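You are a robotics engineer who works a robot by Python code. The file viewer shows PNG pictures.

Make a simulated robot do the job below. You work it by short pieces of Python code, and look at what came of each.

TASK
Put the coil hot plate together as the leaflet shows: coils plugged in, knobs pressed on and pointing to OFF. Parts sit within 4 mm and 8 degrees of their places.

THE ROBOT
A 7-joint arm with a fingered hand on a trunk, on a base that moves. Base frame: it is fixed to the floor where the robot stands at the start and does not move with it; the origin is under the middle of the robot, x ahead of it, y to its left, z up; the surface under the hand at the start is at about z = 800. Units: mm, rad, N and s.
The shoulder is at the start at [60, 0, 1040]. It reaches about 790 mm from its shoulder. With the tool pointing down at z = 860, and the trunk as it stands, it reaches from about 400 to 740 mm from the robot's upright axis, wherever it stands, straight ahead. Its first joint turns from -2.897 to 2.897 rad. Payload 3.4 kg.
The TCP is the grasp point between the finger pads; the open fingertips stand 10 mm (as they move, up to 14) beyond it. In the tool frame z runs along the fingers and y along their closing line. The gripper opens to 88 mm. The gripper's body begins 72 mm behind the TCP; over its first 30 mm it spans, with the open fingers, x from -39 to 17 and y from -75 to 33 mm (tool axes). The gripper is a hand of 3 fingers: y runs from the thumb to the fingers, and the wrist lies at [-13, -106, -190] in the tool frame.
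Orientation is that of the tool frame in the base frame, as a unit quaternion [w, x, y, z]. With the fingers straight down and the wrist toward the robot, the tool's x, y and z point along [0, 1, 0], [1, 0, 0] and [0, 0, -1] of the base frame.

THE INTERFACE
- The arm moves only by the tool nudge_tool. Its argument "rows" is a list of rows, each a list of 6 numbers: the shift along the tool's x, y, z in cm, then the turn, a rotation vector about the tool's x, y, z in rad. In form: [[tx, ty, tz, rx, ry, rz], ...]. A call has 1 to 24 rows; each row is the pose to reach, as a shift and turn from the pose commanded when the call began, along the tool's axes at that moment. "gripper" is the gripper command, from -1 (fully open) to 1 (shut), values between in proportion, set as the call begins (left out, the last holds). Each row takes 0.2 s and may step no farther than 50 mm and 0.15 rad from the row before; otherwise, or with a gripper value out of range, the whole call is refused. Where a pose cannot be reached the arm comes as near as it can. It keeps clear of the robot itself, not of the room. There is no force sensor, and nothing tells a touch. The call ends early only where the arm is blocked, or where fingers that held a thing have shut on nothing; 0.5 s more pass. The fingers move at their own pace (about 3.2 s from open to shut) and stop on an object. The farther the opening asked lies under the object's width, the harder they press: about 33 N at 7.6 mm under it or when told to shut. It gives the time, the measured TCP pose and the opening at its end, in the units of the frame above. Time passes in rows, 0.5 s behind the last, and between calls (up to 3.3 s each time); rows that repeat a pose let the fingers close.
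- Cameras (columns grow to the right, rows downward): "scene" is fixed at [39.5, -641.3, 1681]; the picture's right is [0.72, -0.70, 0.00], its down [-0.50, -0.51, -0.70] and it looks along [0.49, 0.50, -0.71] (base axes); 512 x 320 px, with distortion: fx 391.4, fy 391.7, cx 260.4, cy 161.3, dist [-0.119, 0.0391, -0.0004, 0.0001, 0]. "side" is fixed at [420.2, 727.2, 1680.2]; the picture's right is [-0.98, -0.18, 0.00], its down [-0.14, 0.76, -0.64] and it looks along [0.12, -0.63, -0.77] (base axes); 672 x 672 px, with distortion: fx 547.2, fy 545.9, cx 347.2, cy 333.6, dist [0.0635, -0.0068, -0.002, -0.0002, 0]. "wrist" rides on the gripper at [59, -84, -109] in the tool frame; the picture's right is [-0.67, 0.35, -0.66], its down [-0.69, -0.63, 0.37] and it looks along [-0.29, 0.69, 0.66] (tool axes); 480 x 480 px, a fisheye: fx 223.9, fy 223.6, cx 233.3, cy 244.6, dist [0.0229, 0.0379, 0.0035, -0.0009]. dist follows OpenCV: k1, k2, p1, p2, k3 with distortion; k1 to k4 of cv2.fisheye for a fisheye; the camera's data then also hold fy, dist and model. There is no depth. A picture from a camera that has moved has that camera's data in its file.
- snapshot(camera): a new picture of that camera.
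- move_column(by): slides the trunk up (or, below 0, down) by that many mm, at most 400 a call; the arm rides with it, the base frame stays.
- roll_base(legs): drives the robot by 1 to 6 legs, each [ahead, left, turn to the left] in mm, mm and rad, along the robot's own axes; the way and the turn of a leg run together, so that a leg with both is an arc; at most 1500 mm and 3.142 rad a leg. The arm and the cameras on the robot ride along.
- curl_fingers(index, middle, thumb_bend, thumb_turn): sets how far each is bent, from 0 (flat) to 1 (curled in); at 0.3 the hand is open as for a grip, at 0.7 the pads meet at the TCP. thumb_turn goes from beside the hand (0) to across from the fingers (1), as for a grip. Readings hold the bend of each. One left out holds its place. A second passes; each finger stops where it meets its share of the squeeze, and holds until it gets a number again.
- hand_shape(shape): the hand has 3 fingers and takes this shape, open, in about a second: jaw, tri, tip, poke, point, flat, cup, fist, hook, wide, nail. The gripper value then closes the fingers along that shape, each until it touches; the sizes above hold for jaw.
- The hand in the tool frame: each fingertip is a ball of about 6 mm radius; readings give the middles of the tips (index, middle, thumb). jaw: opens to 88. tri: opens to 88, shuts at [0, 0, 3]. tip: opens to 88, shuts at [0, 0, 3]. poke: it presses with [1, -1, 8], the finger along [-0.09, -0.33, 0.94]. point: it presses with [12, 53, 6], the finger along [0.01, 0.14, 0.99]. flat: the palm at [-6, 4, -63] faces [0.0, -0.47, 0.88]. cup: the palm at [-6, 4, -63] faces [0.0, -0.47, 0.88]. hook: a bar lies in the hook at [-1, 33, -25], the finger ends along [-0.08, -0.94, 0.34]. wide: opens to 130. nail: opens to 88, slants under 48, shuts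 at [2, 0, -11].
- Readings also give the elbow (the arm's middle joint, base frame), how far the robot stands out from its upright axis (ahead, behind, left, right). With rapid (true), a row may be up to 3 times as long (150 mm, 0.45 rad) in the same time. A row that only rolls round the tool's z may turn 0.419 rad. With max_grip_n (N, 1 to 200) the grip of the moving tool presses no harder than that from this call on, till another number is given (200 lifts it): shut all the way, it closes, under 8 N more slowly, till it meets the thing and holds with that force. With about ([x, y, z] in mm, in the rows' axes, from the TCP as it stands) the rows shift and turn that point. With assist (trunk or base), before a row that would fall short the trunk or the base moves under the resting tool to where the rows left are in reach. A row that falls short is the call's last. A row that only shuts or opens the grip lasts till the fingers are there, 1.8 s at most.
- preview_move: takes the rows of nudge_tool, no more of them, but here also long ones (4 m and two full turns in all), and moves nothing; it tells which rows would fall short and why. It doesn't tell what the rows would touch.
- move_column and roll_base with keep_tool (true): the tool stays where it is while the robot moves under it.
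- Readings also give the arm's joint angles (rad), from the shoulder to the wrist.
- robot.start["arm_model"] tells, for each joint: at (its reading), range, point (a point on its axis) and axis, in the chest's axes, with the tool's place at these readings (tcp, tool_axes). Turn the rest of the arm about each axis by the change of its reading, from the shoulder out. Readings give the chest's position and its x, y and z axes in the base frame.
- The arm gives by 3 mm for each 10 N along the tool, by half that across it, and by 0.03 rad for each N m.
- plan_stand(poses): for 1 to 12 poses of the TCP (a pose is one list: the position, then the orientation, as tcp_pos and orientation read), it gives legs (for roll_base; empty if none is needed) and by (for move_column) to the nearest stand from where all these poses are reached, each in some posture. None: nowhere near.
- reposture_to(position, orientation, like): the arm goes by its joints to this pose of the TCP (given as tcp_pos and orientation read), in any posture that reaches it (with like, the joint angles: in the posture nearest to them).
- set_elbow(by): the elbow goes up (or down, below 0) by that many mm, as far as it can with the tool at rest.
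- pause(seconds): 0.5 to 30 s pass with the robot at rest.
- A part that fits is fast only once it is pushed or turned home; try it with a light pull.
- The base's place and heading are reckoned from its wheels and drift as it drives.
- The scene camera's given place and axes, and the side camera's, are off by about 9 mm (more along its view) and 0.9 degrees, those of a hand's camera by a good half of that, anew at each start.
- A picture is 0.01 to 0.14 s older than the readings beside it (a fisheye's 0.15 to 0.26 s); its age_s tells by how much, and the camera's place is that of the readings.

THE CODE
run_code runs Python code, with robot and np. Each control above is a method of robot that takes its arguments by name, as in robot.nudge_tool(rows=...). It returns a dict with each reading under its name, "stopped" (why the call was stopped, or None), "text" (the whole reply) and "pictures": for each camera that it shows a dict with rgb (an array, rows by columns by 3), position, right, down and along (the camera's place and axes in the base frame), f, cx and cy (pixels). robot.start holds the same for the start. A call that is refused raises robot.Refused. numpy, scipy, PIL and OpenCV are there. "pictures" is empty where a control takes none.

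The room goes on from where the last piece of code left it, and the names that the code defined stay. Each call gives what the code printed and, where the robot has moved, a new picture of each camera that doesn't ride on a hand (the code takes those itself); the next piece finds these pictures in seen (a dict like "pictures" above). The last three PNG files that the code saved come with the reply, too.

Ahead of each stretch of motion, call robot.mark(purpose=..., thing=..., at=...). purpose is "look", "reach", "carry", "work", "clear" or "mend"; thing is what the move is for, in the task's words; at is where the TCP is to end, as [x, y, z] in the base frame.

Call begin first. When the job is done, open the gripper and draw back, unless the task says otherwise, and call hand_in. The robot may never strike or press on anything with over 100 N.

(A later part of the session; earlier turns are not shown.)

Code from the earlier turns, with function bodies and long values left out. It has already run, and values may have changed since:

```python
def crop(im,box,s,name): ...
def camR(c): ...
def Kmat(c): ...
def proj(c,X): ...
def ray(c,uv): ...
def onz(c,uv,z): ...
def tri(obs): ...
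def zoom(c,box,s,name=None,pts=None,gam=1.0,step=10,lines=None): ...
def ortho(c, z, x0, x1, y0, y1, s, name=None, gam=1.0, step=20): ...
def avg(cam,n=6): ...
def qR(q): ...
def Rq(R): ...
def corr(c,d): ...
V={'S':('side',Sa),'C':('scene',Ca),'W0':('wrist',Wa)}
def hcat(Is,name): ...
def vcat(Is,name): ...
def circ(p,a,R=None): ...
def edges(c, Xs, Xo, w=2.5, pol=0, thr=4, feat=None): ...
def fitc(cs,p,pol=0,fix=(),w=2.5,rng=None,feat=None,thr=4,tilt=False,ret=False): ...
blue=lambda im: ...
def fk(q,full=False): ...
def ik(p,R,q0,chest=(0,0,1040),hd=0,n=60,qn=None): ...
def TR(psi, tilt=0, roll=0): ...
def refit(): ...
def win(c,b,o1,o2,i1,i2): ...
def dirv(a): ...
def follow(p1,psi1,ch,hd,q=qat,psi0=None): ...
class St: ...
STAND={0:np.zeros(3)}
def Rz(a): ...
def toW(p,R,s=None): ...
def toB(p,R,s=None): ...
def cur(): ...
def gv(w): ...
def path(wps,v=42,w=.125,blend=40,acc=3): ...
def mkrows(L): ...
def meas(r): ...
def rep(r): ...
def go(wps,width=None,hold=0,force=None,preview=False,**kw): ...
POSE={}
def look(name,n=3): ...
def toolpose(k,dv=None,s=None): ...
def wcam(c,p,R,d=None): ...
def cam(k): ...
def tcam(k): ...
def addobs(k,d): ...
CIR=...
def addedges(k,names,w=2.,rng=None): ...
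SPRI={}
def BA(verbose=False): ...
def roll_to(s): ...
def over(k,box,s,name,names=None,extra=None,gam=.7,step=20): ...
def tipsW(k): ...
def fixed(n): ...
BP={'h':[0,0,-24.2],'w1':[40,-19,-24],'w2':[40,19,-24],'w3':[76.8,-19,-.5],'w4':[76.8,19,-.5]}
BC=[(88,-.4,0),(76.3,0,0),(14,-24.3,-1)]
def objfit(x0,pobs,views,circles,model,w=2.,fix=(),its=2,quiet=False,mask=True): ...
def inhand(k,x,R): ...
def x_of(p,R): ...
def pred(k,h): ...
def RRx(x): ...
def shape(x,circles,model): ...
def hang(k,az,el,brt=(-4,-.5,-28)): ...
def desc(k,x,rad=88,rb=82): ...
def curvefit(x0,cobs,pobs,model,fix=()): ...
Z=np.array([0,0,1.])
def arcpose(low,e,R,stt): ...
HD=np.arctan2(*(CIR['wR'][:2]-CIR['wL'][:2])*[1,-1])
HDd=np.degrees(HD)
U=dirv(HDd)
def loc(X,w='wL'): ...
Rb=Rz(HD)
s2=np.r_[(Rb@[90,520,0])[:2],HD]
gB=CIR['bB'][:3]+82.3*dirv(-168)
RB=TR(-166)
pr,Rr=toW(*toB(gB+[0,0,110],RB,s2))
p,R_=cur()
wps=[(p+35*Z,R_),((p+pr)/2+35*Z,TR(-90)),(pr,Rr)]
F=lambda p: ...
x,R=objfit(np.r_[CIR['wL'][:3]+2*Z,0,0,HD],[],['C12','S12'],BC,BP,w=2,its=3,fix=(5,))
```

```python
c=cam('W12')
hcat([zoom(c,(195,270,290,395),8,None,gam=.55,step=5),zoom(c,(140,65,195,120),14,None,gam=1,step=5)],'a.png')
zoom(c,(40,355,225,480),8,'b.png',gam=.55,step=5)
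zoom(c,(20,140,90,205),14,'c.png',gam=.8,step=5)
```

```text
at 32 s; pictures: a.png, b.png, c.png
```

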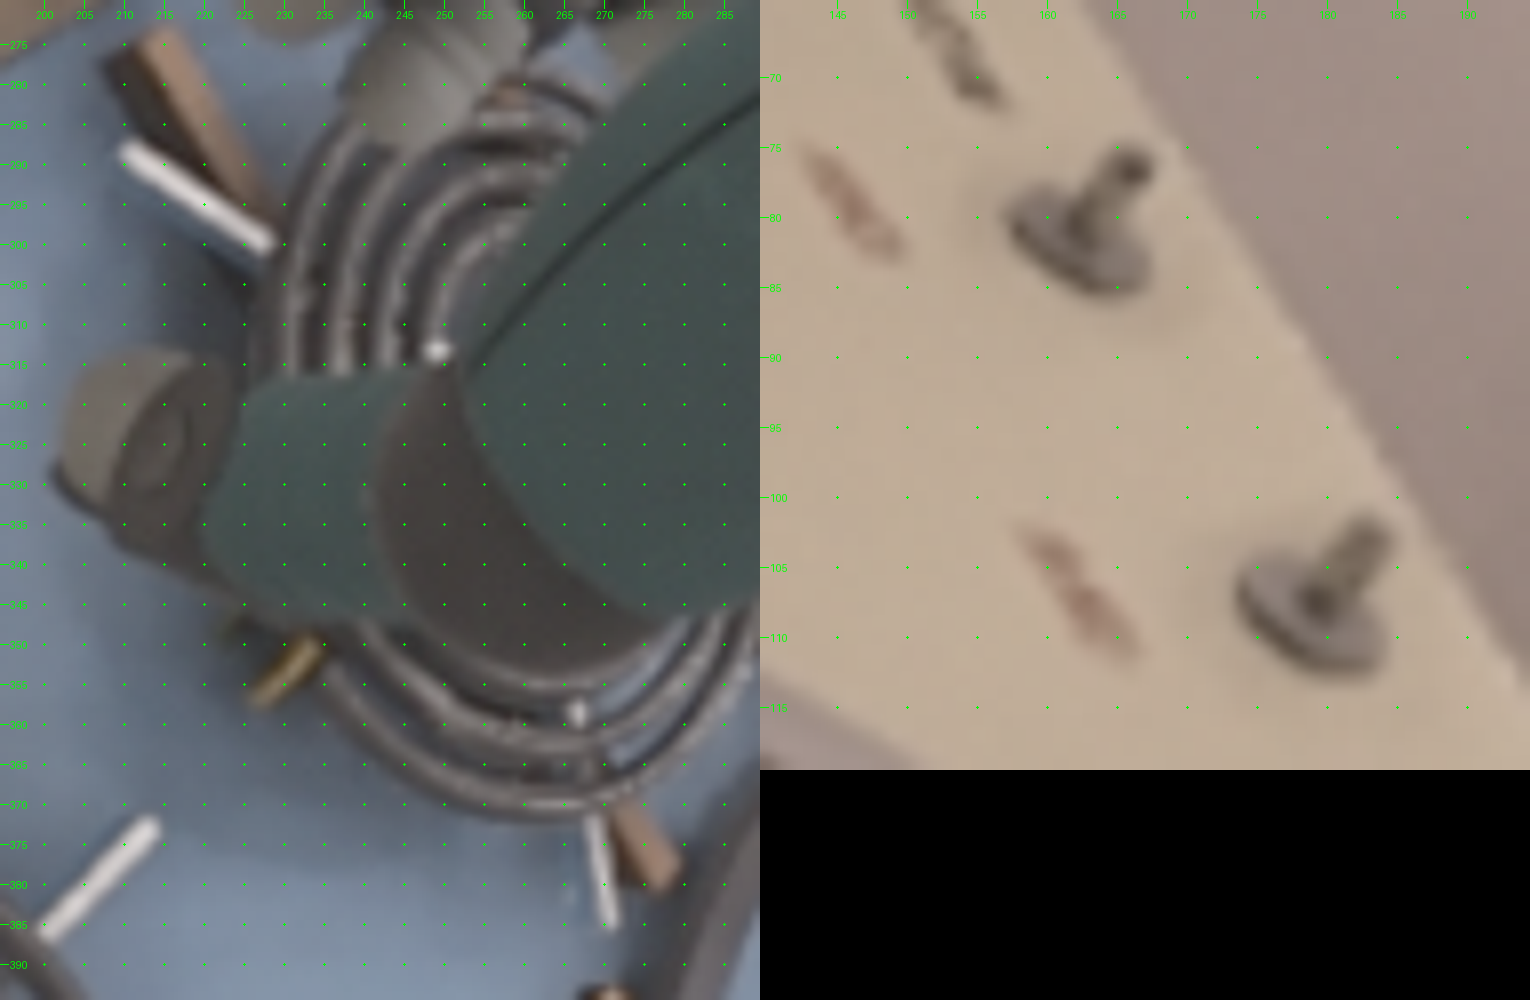

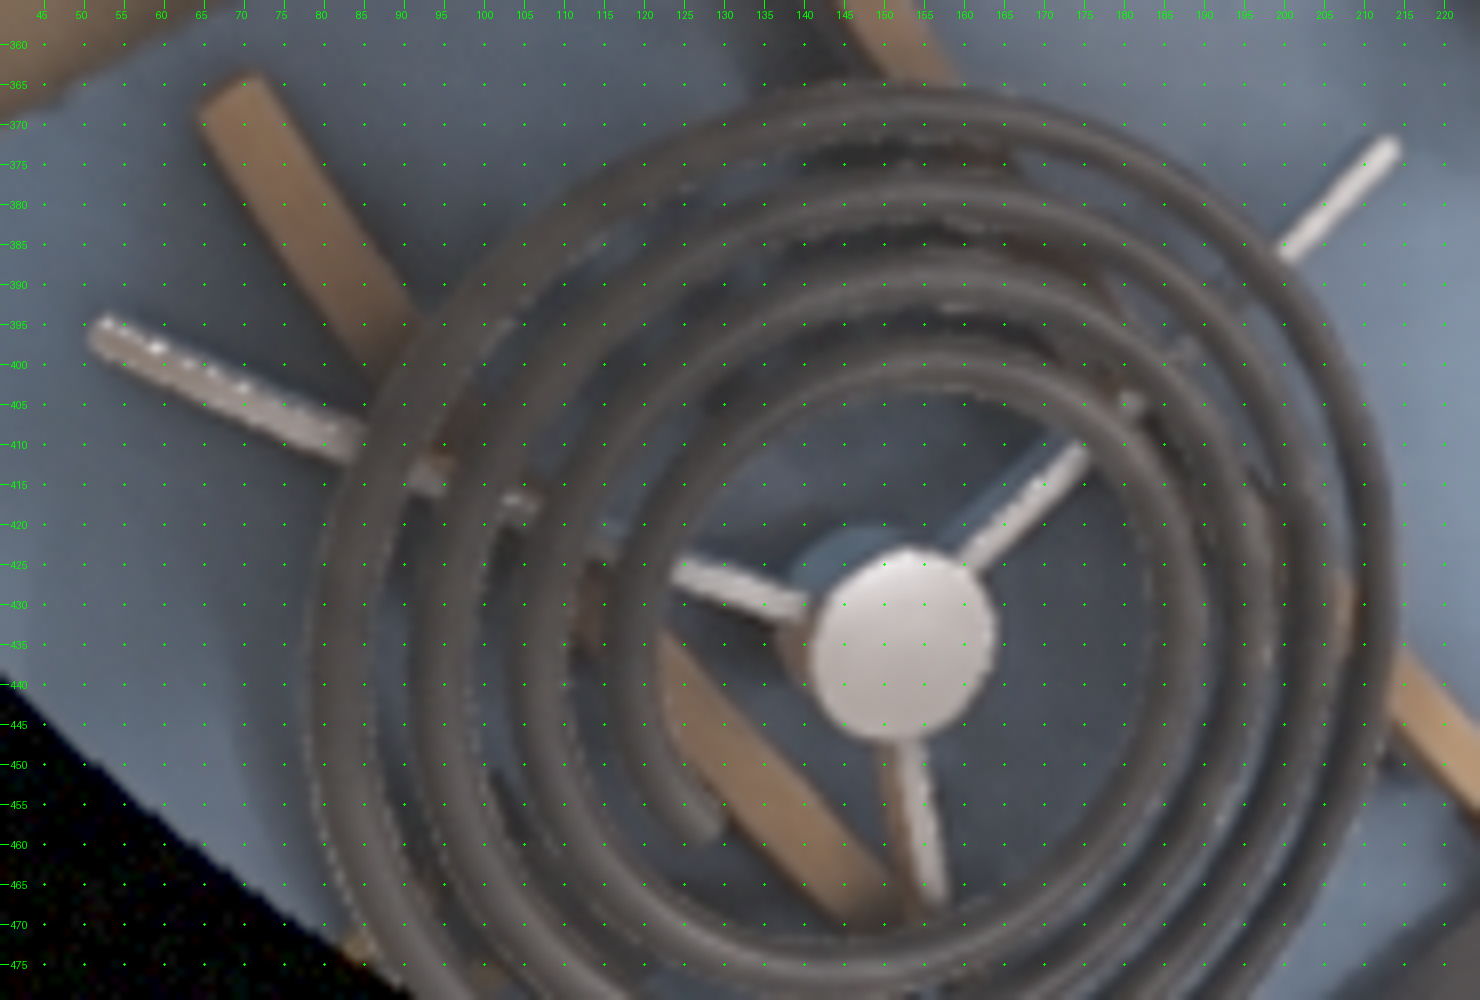

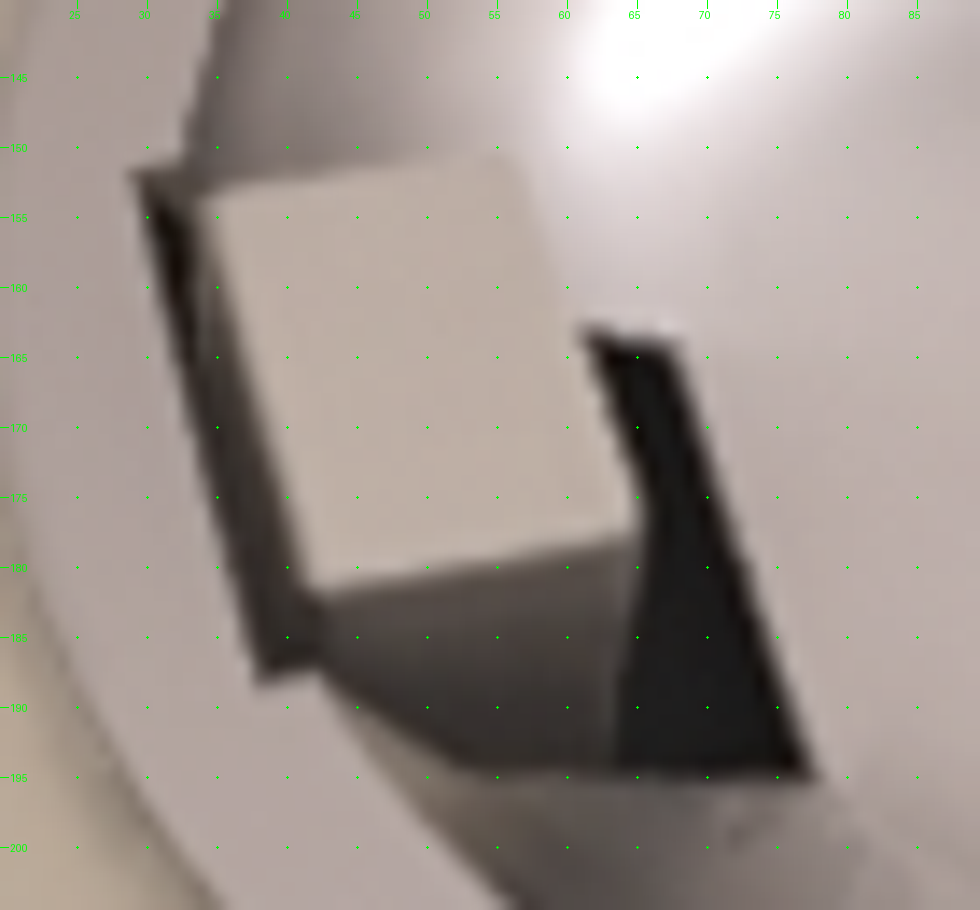

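```python
addobs('W12',{'offL':(162.4,106.8),'offR':(146.1,79.2),'sL1':(65.8,177.8),'sL2':(56,150.3),'sL3':(34,153.3),'sL4':(41.5,182),'medB':(152.4,435.1),'spB2':(51.5,395.5),'spB0':(213.6,372),'spA2':(209.6,288),'spA1':(271,385.5)})
BA()
xbL,RbL=objfit(np.r_[CIR['wL'][:3]+2*Z,0,0,HD],[('W12','w3',(28.7,151.7)),('W12','w4',(38,188.5)),('W12','w1',(68,163.8)),('W12','w2',(78,195.3))],['W12','C12'],BC[:2],BP,w=2,its=3); print(loc(xbL[:3]))
r=roll_to(s2)
look('W13'); fixed('13')
over('W13',(0,180,400,480),3.5,'a.png',names=['bB','bBi','rA','rB'])
```

```text
side [-3.2646  2.0969 -1.4824 -0.0065  0.0014 -0.0021]
scene [ 0.1401 -3.7888  5.9821  0.0092  0.0011 -0.0038]
wrist [ 1.6613 -4.5391  4.9021  0.001  -0.0047  0.0022]
W1 [-0.1063 -0.3454 -1.9013  0.001   0.0021 -0.0015] res [0.3, 0.1, 0.2, 0.1, 0.3, 0.5]
W2 [-0.1104 -0.6485 -0.3065  0.002   0.0025 -0.0007] res [0.1, 0.2, 0.1, 0.1, 0.1, 0.5, 0.3, 0.1, 0.1, 0.2, 0.3]
W3 [ 0.5277  0.7205 -1.1338  0.0007  0.0009 -0.0009] res [0.2, 0.1, 0.1, 0.2]
W8 [-0.121  -0.2599 -1.0984  0.0014  0.0016 -0.0021] res [0.1, 0.1, 0.0, 0.2, 0.4, 0.1, 0.2, 0.0, 0.0]
W9 [-1.739   0.3579 -0.4336  0.0011  0.0042 -0.001 ] res [0.3, 0.0]
W12 [-0.1717  0.3138 -1.3335  0.     -0.0005 -0.0008] res [0.1, 0.1, 0.1, 0.1, 0.1, 0.1, 0.1, 0.0, 0.2, 0.2, 0.1]
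{0: [0.0, 0.0, 0.0], 1: [100.5851, 56.0414, -0.1435]}
{'bA': [552.7, 395.2, 834.7, 88.0], 'bB': [733.5, 369.6, 834.7, 87.9], 'bAi': [552.8, 395.4, 835.0, 76.2], 'bBi': [733.2, 369.7, 835.1, 76.3], 'wL': [560.6, -242.9, 871.2, 79.9], 'wR': [526.9, -474.3, 871.2, 79.9], 'rA': [518.8, 198.1, 817.9, 94.1], 'rB': [708.2, 170.9, 817.9, 94.1]}
pos [ 560.3 -242.   873.6] tilt/yaw deg [ 0.16 -0.28 -9.62] med 0.2 346 pts [ 0.2 -0.4  0.   0.  -0.3 -0.2  0.3  0.2]
[-0.3  0.8  2.4]
[163.70334898 501.69832921  -0.14402666] [101.2    51.9    -0.143] [167.5, 496.3, -0.154] [0.9884, -0.1521, -0.0002]
t 34.3 stop None cmdW [653.7 352.8 932. ] meas-cmd [-2.1 -0.7 -2.2] [-0.001  0.003 -0.005] w 31.9 tips [[4.9, 21.7, 3.2], [-8.2, 21.9, 3.4], [-0.2, -22.3, 1.9]] q [-0.312, 1.08, -0.853, 0.89, 0.311, 1.908, 2.395] chest [169.1, 497.8, 1039.8]
at 34 s; pictures: scene, side, a.png
```

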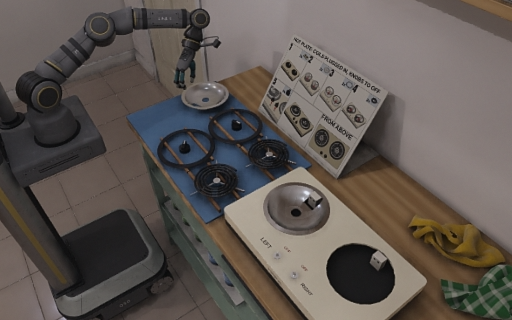

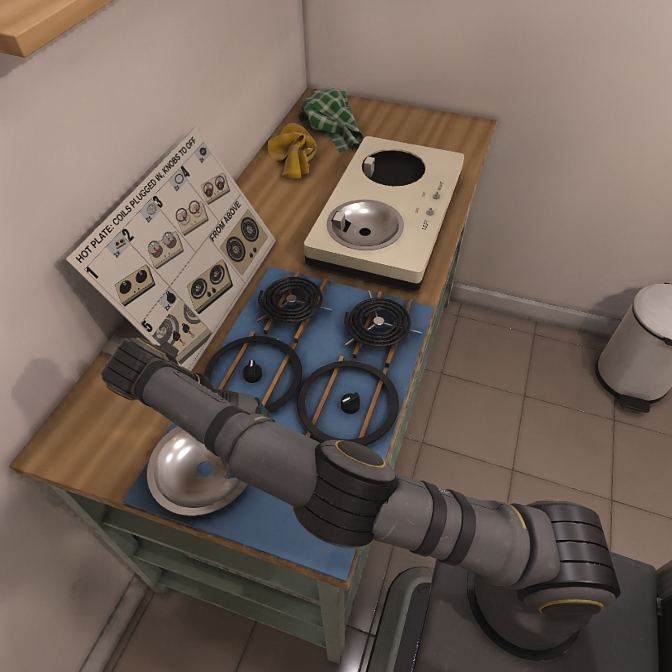

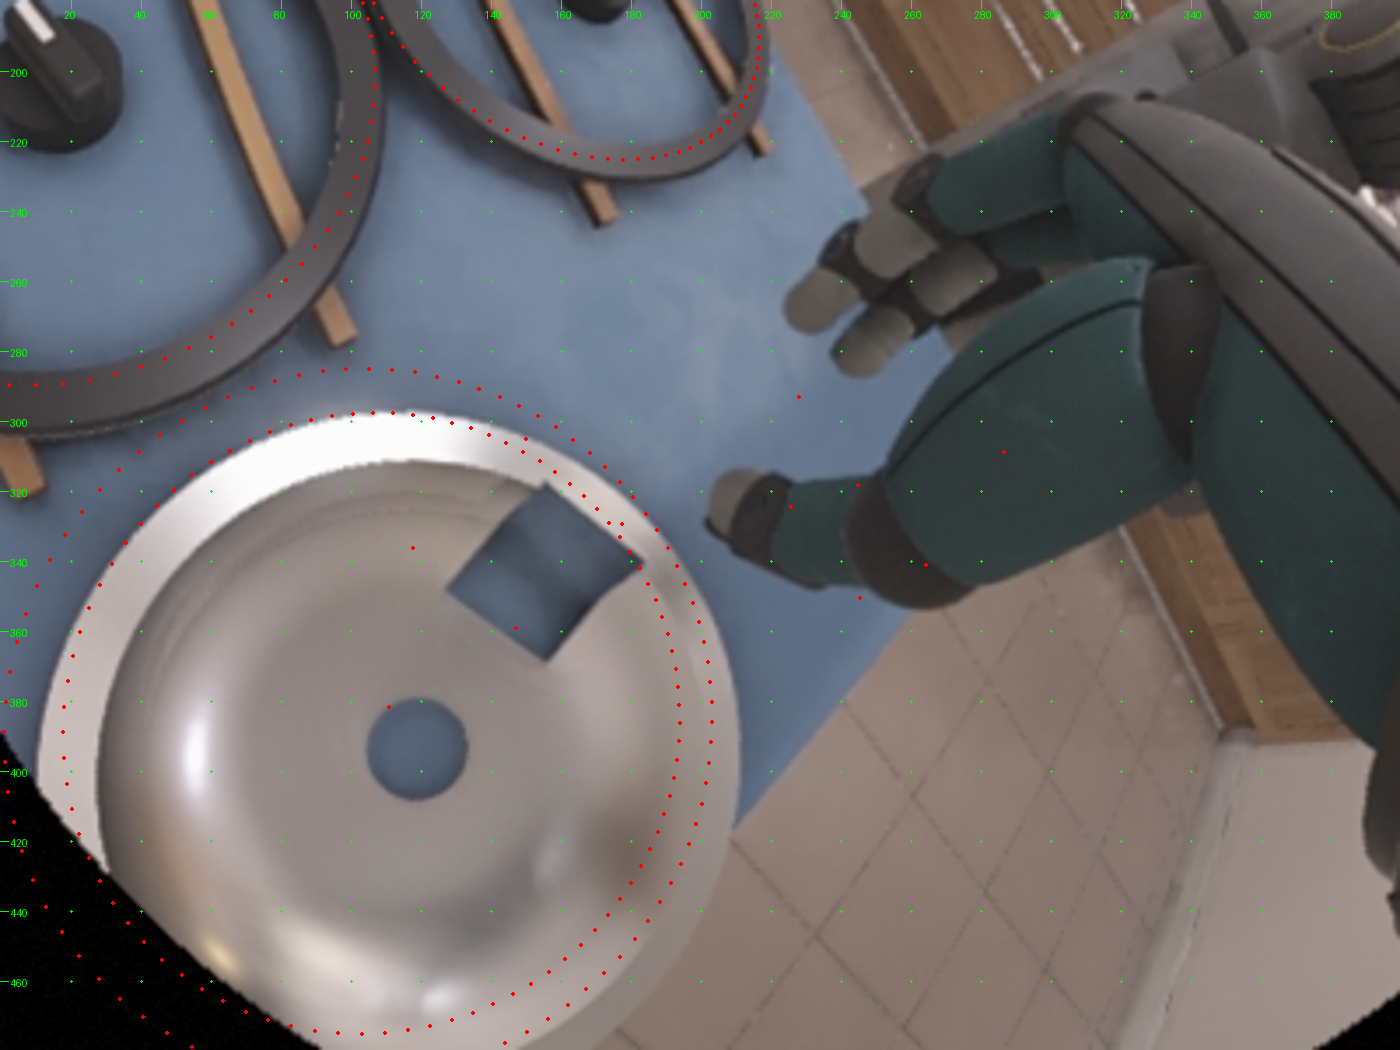

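```python
addobs('W13',{'holeB':(118.8,393.6),'wB1':(155.7,369),'wB2':(126.6,347.8),'wB3':(184,340.3),'wB4':(155.3,317.2)})
POSE['W13']['r']=POSE['W12']['r']
STAND[2]=np.array([169,497.8,-.153]); BA(); addedges('W13',['bB','bBi','rA','rB']); BA()
gB=CIR['bB'][:3]+82.3*dirv(-168); gB[2]=823; RB=TR(-168)
gB+=RB[:,0]*1.5
wps=[(gB+45*Z,RB),(gB,RB)]
go(wps,preview=True)
r=go(wps,v=28,blend=15)
look('W14')
over('W14',(0,180,400,480),3.5,'a.png',names=['bB','bBi','rA','rB'])
```

```text
side [-3.3785  2.1119 -1.4776 -0.0065  0.0015 -0.0022]
scene [ 0.1374 -3.8167  6.0029  0.0092  0.0011 -0.0038]
wrist [ 1.6621 -4.5383  4.8972  0.0011 -0.0047  0.0022]
W2 [-0.113  -0.6487 -0.3184  0.0021  0.0025 -0.0007] res [0.1, 0.2, 0.1, 0.1, 0.1, 0.5, 0.3, 0.1, 0.2, 0.1, 0.3]
W3 [ 0.5317  0.7197 -1.1434  0.0007  0.0009 -0.0009] res [0.2, 0.1, 0.1, 0.2]
W8 [-0.1173 -0.2634 -1.0955  0.0014  0.0016 -0.0022] res [0.1, 0.1, 0.0, 0.2, 0.4, 0.1, 0.2, 0.0, 0.0]
W9 [-1.7401  0.357  -0.4316  0.0011  0.0042 -0.001 ] res [0.3, 0.1]
W12 [-0.1755  0.3193 -1.331  -0.     -0.0005 -0.0008] res [0.1, 0.1, 0.1, 0.1, 0.1, 0.1, 0.1, 0.0, 0.2, 0.2, 0.1]
W13 [-0.4803  0.0767 -0.8632 -0.0007  0.0003 -0.002 ] res [0.1, 0.1, 0.1, 0.1, 0.1]
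{0: [0.0, 0.0, 0.0], 1: [100.5776, 56.0476, -0.1435], 2: [162.4582, 490.2955, -0.1475]}
{'bA': [552.7, 395.2, 834.7, 88.0], 'bB': [733.5, 369.6, 834.7, 87.9], 'bAi': [552.8, 395.5, 835.0, 76.2], 'bBi': [733.2, 369.7, 835.0, 76.3], 'wL': [560.6, -242.8, 871.2, 79.9], 'wR': [526.9, -474.3, 871.2, 79.9], 'rA': [518.8, 198.1, 817.9, 94.1], 'rB': [708.2, 170.9, 817.9, 94.1]}
side [-3.2762  1.8623 -1.5368 -0.0066  0.0014 -0.0022]
scene [ 0.3081 -3.7238  6.0424  0.0094  0.0009 -0.0037]
wrist [ 1.6343 -4.5461  4.9134  0.001  -0.0046  0.0021]
W2 [-0.1247 -0.6444 -0.1022  0.0018  0.0024 -0.0007] res [0.1, 0.2, 0.1, 0.1, 0.1, 0.5, 0.3, 0.1, 0.2, 0.1, 0.2]
W3 [ 0.5374  0.701  -0.8901  0.0006  0.0009 -0.0009] res [0.1, 0.1, 0.1, 0.2]
W8 [-0.1025 -0.2391 -1.0528  0.0014  0.0016 -0.0022] res [0.1, 0.1, 0.0, 0.2, 0.4, 0.1, 0.2, 0.0, 0.0]
W9 [-1.7513  0.3495 -0.4077  0.0011  0.0042 -0.0009] res [0.3, 0.0]
W12 [-0.175   0.3139 -1.2316 -0.     -0.0005 -0.0008] res [0.1, 0.1, 0.1, 0.1, 0.1, 0.1, 0.1, 0.0, 0.2, 0.3, 0.1]
W13 [-0.4801  0.0785 -2.023  -0.0006  0.0007 -0.002 ] res [0.2, 0.1, 0.1, 0.2, 0.2]
{0: [0.0, 0.0, 0.0], 1: [100.5846, 56.0667, -0.1435], 2: [162.9426, 492.6106, -0.1513]}
{'bA': [552.7, 395.2, 835.0, 88.0], 'bB': [733.4, 369.6, 835.0, 87.9], 'bAi': [552.8, 395.5, 835.3, 76.2], 'bBi': [733.2, 369.8, 835.3, 76.3], 'wL': [560.6, -242.8, 871.3, 79.9], 'wR': [527.0, -474.2, 871.3, 79.9], 'rA': [518.7, 198.1, 818.2, 93.9], 'rB': [708.2, 170.5, 818.2, 93.9]}
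5 every row is in reach
fingertips at the last pose, as now bent (base frame): [[637.0, 344.0, 818.0], [634.0, 358.0, 818.0], [679.0, 358.0, 819.0]]
t 36.2 stop None cmdW [653.2 351.1 823. ] meas-cmd [-3.1 -0.8 -3.1] [-0.001  0.003  0.003] w 31.9 tips [[4.9, 21.7, 3.2], [-8.2, 21.9, 3.4], [-0.2, -22.3, 1.9]] q [-0.321, 1.244, -0.775, 0.946, 0.389, 1.716, 2.494] chest [168.9, 495.0, 1039.5]
at 36 s; pictures: scene, side, a.png
```

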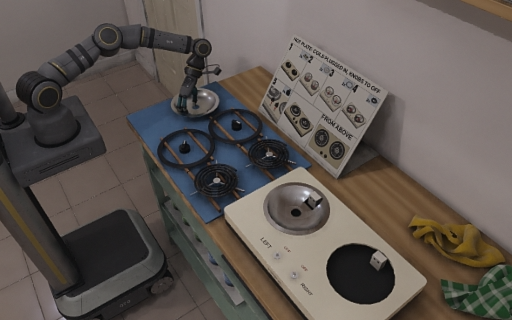

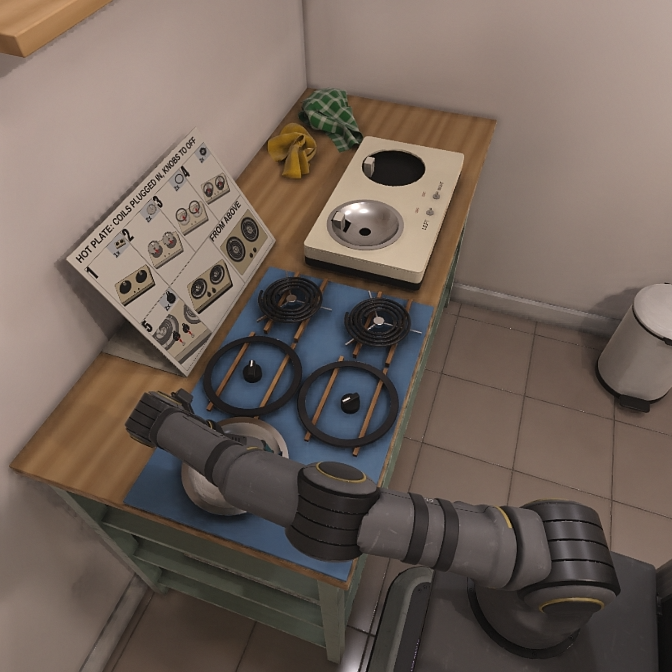

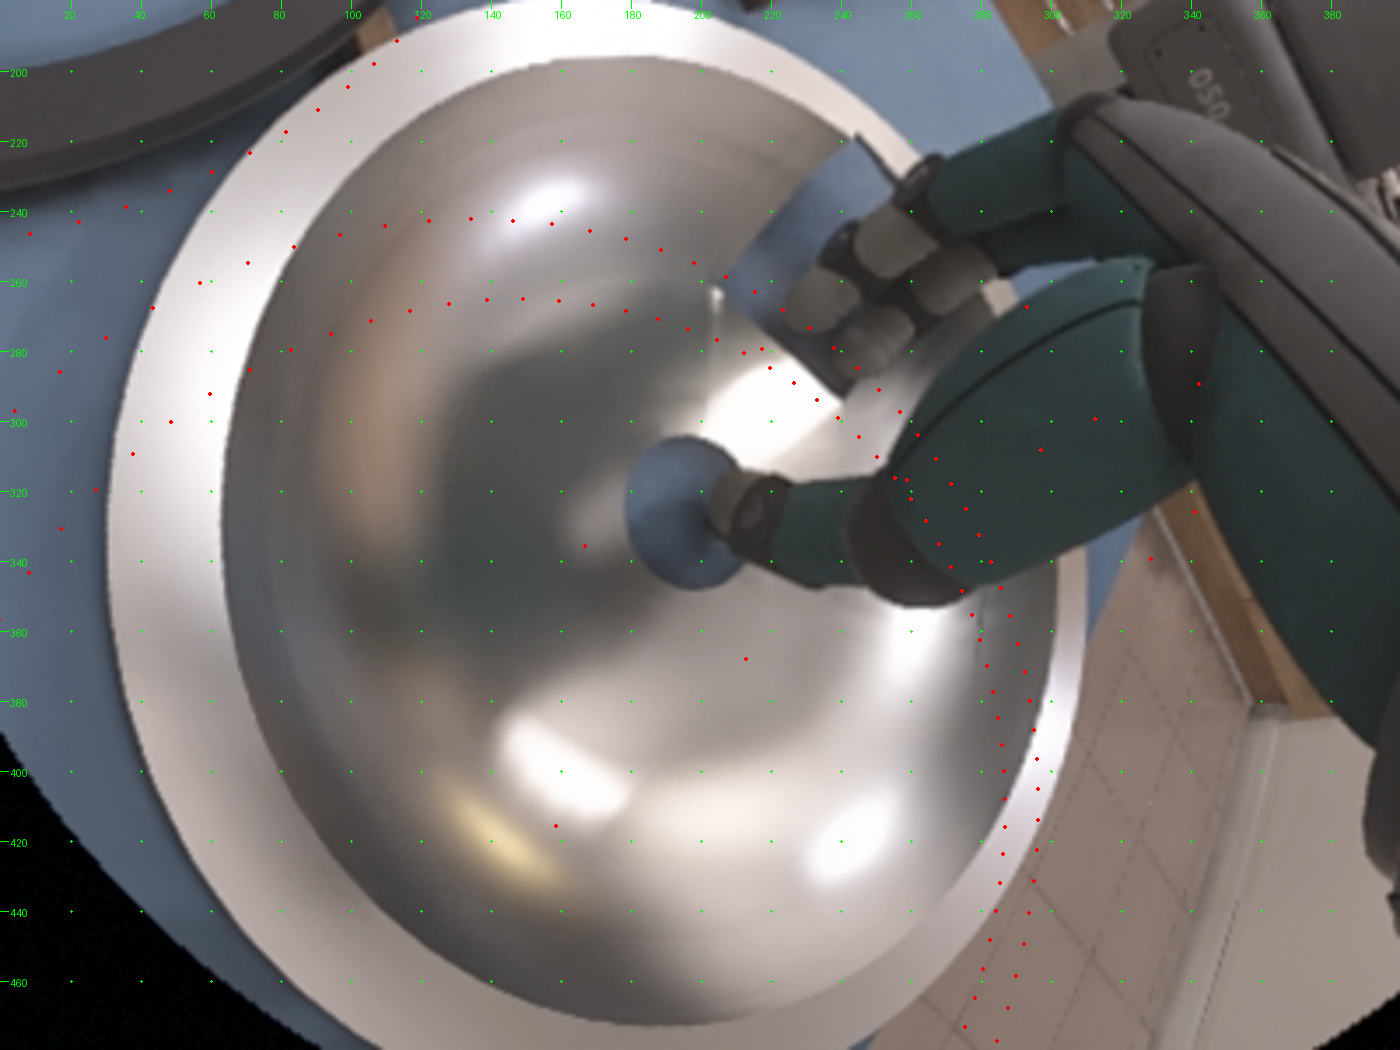

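```python
fixed('14'); print(r['text']); print(POSE['W12']['r']['text'])
hcat([zoom(cam('C13'),(165,45,275,160),6.5,None,gam=.7,pts=proj(cam('C'),tipsW('W13'))),zoom(cam('C14'),(165,45,275,160),6.5,None,gam=.7,pts=proj(cam('C'),tipsW('W14')))],'a.png')
hcat([zoom(cam('S13'),(130,320,330,530),3.7,None,gam=.7),zoom(cam('S14'),(130,320,330,530),3.7,None,gam=.7)],'b.png')
for k in ('13','14'):
    for n in ('rA','rB'): fitc([cam('S'+k),cam('C'+k)],CIR[n],pol=1,fix=(2,3))
over('W14',(0,0,480,480),3,'c.png',names=['bB','bBi','rA','rB'])
```

```text
time_s: 36.2
tcp_pos: [655.8, 352.5, 819.9]
orientation: [0.001, 0.778, -0.629, -0.001]
grip_width: 31.9
shape: jaw
bend: [0.55, 0.56, 0.56, 1.0]
fingertips: [[4.9, 21.7, 3.2], [-8.2, 21.9, 3.4], [-0.2, -22.3, 1.9]]
joint angles: [-0.321, 1.244, -0.775, 0.946, 0.389, 1.716, 2.494]
elbow: [481.9, 507.0, 1100.0]
joints allow a turn about the tool's z of: [0.698, -2.793]
trunk travel left (down, up): [-513.0, 77.0]
robot x, y, heading: [168.3, 496.0, -0.151]
stands out: [653.0, 278.0, 265.0, 267.0]
chest position: [168.9, 495.0, 1039.5]
chest axes: [[0.9884, -0.1521, -0.0002], [0.1521, 0.9884, -0.0006], [0.0002, 0.0006, 1.0]]
time_s: 31.7
tcp_pos: [590.2, -93.8, 929.8]
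orientation: [0.001, 0.786, -0.618, 0.0]
grip_width: 31.9
shape: jaw
bend: [0.55, 0.56, 0.56, 1.0]
fingertips: [[4.9, 21.7, 3.2], [-8.2, 21.9, 3.4], [-0.2, -22.3, 1.9]]
joint angles: [-0.312, 1.082, -0.852, 0.888, 0.312, 1.908, 2.396]
elbow: [401.4, 61.2, 1143.3]
joints allow a turn about the tool's z of: [0.175, -2.269]
trunk travel left (down, up): [-513.0, 77.0]
robot x, y, heading: [101.2, 51.9, -0.143]
stands out: [655.0, 279.0, 276.0, 273.0]
chest position: [101.5, 55.3, 1039.3]
chest axes: [[0.9895, -0.1447, -0.0001], [0.1447, 0.9895, -0.0006], [0.0002, 0.0006, 1.0]]
[518.92 198.24 818.22  93.91] med 0.2 [99, 99]
[708.34 170.96 818.22  93.9 ] med 0.2 [88, 100]
[518.93 198.3  818.22  93.91] med 0.19 [107, 100]
[708.33 170.73 818.22  93.9 ] med 0.2 [112, 97]
at 36 s; pictures: a.png, b.png, c.png
```

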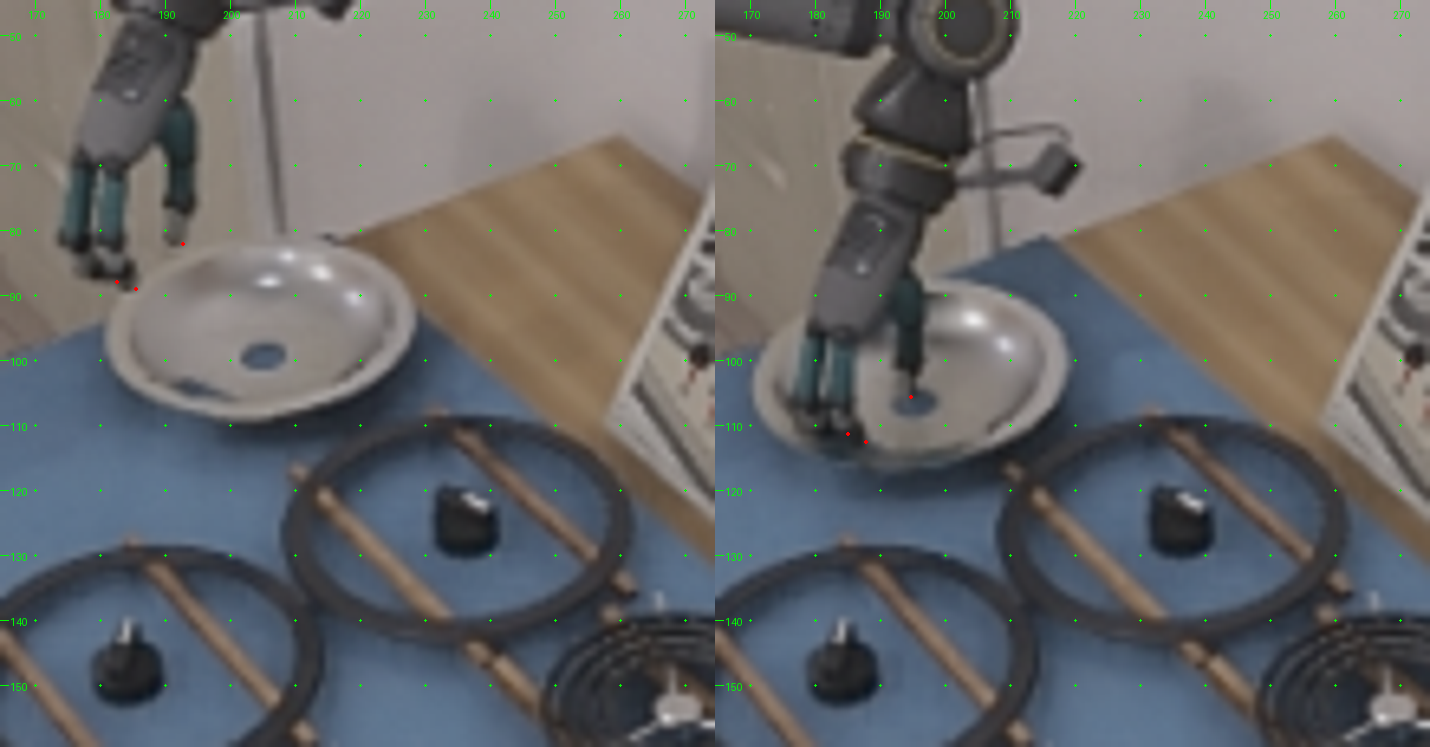

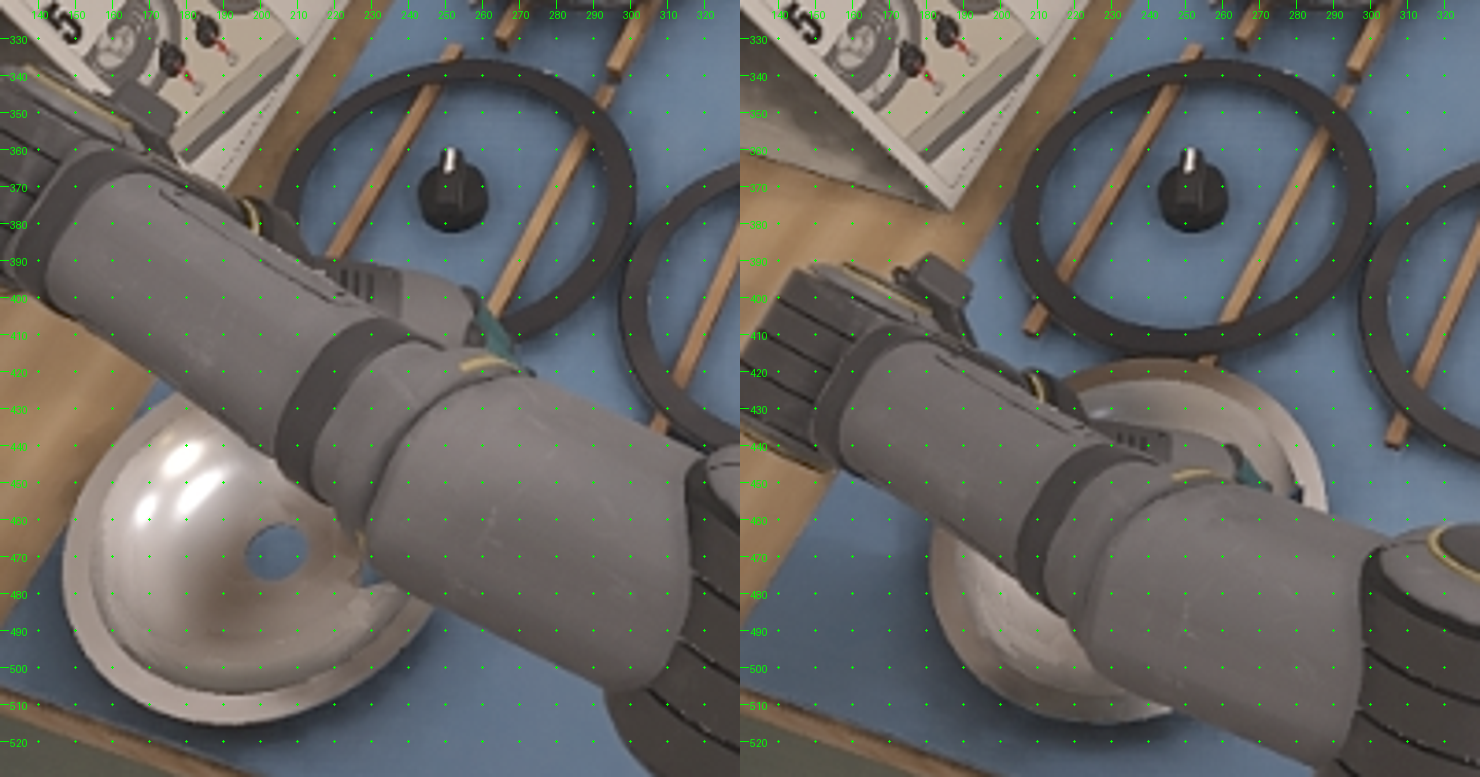

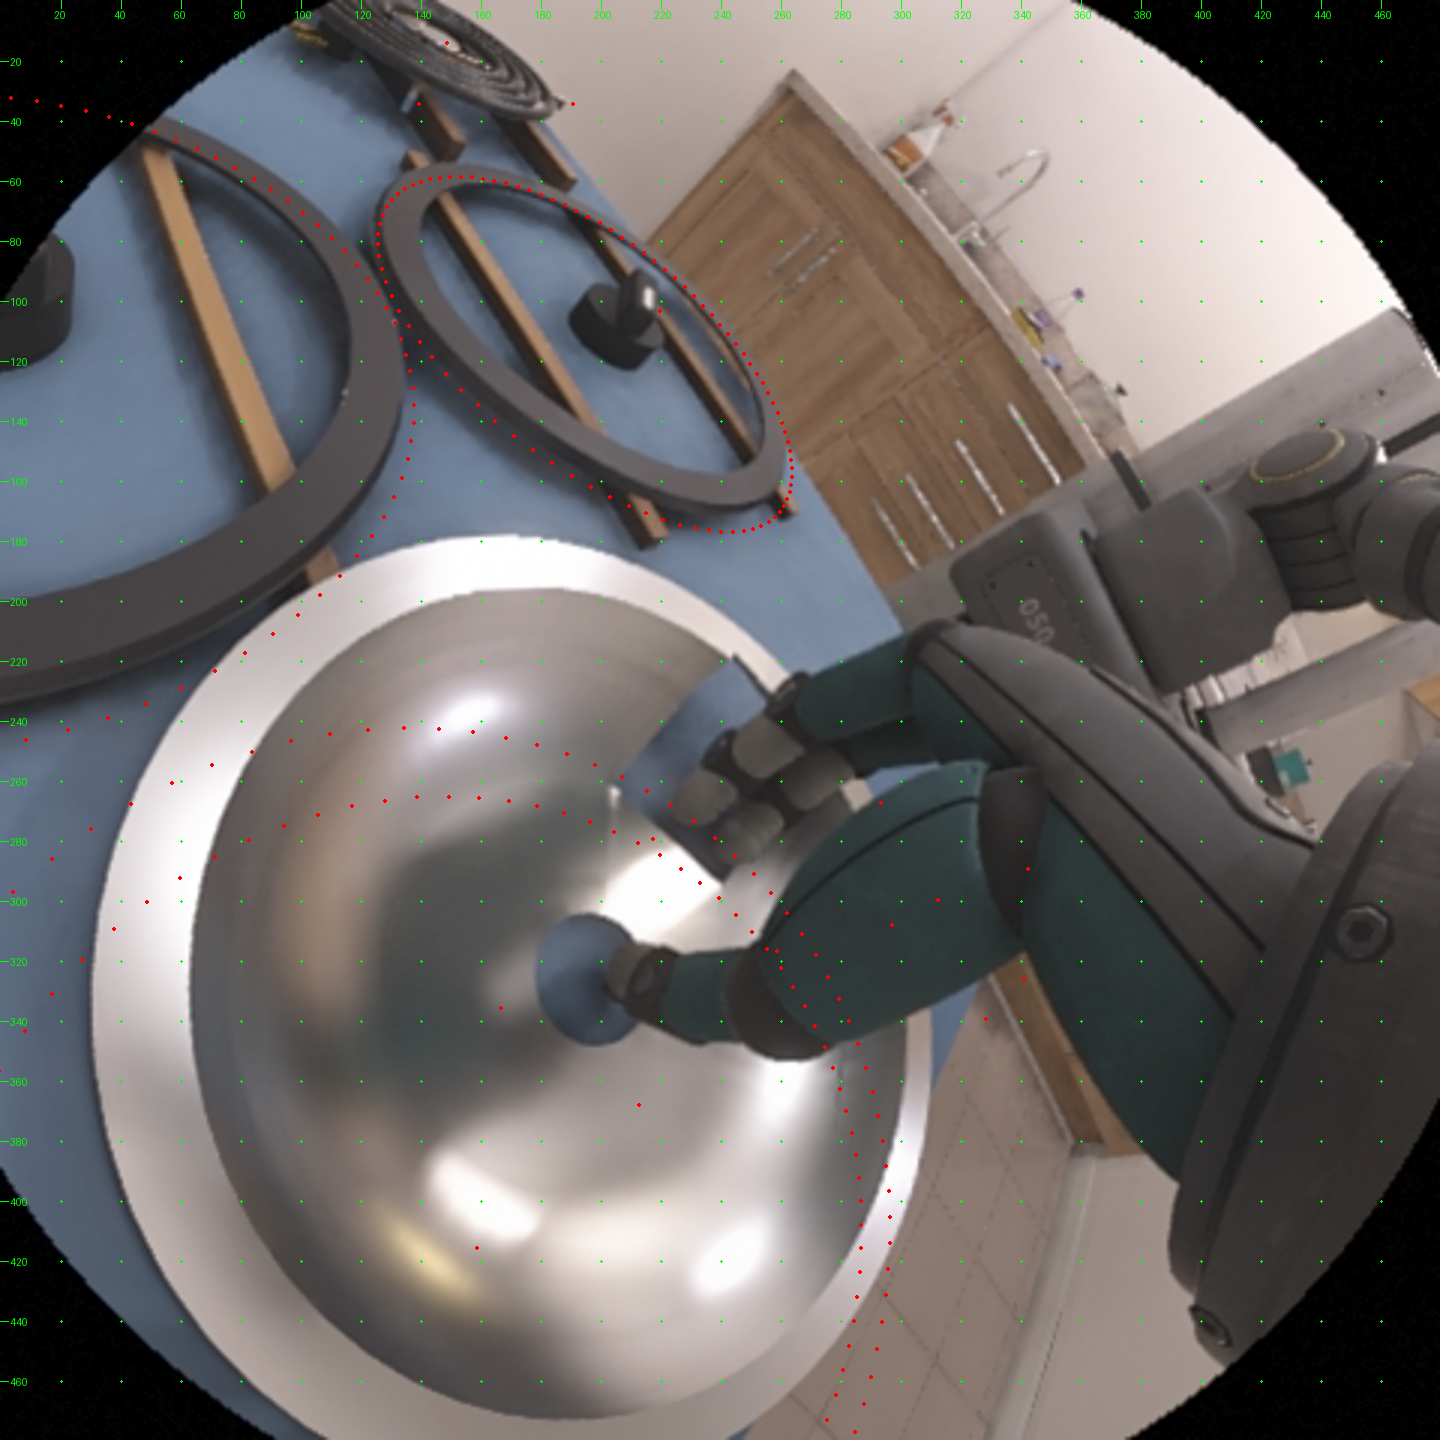

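```python
c=look('W15'); print(np.abs(c['rgb'].astype(float)-V['W14'][1]['rgb']).mean(), c['age_s'])
# the picture W13 was taken while the base still settled: give it a stand of its own
STAND[102]=STAND[2].copy(); SPRI[102]=SPRI[2].copy(); POSE['W13']['stand']=102
STAND[101]=STAND[1].copy(); SPRI[101]=SPRI[1].copy(); POSE['W2']['stand']=101
xb=fitc([cam('S14'),cam('C14')],[682,372,835,88],pol=-1,fix=(2,3),w=4)
x,R=objfit(np.r_[xb[:3],0,0,np.radians(-168)],[('W15','h',(196.6,326)),('W15','w4',(244.3,217)),('W15','w1',(241.3,294)),('W15','w2',(204,266))],['W15'],BC,BP); print(inhand('W15',x,R))
zoom(cam('W15'),(85,0,275,190),7.5,'a.png',gam=.55,step=5)
zoom(cam('W15'),(0,100,150,250),8,'b.png',gam=.45,step=10)
```

```text
0.7246166087962963 0.247
[689.62 369.55 835.    88.  ] med 0.6 [26, 55]
pos [677.2 358.9 820.6] tilt/yaw deg [  -1.29   13.03 -164.63] med 0.57 36 pts [ 0.   0.1 -0.   2.7 -0.2 -0.   0.3 -1.2]
(array([ -2.68450616, -25.07601019,   2.39008726]), array([[ 0.06164453,  0.99778469,  0.02501323],
       [ 0.97281462, -0.05445909, -0.22509091],
       [-0.22323006,  0.03820886, -0.97401664]]))
at 36 s; pictures: a.png, b.png
```

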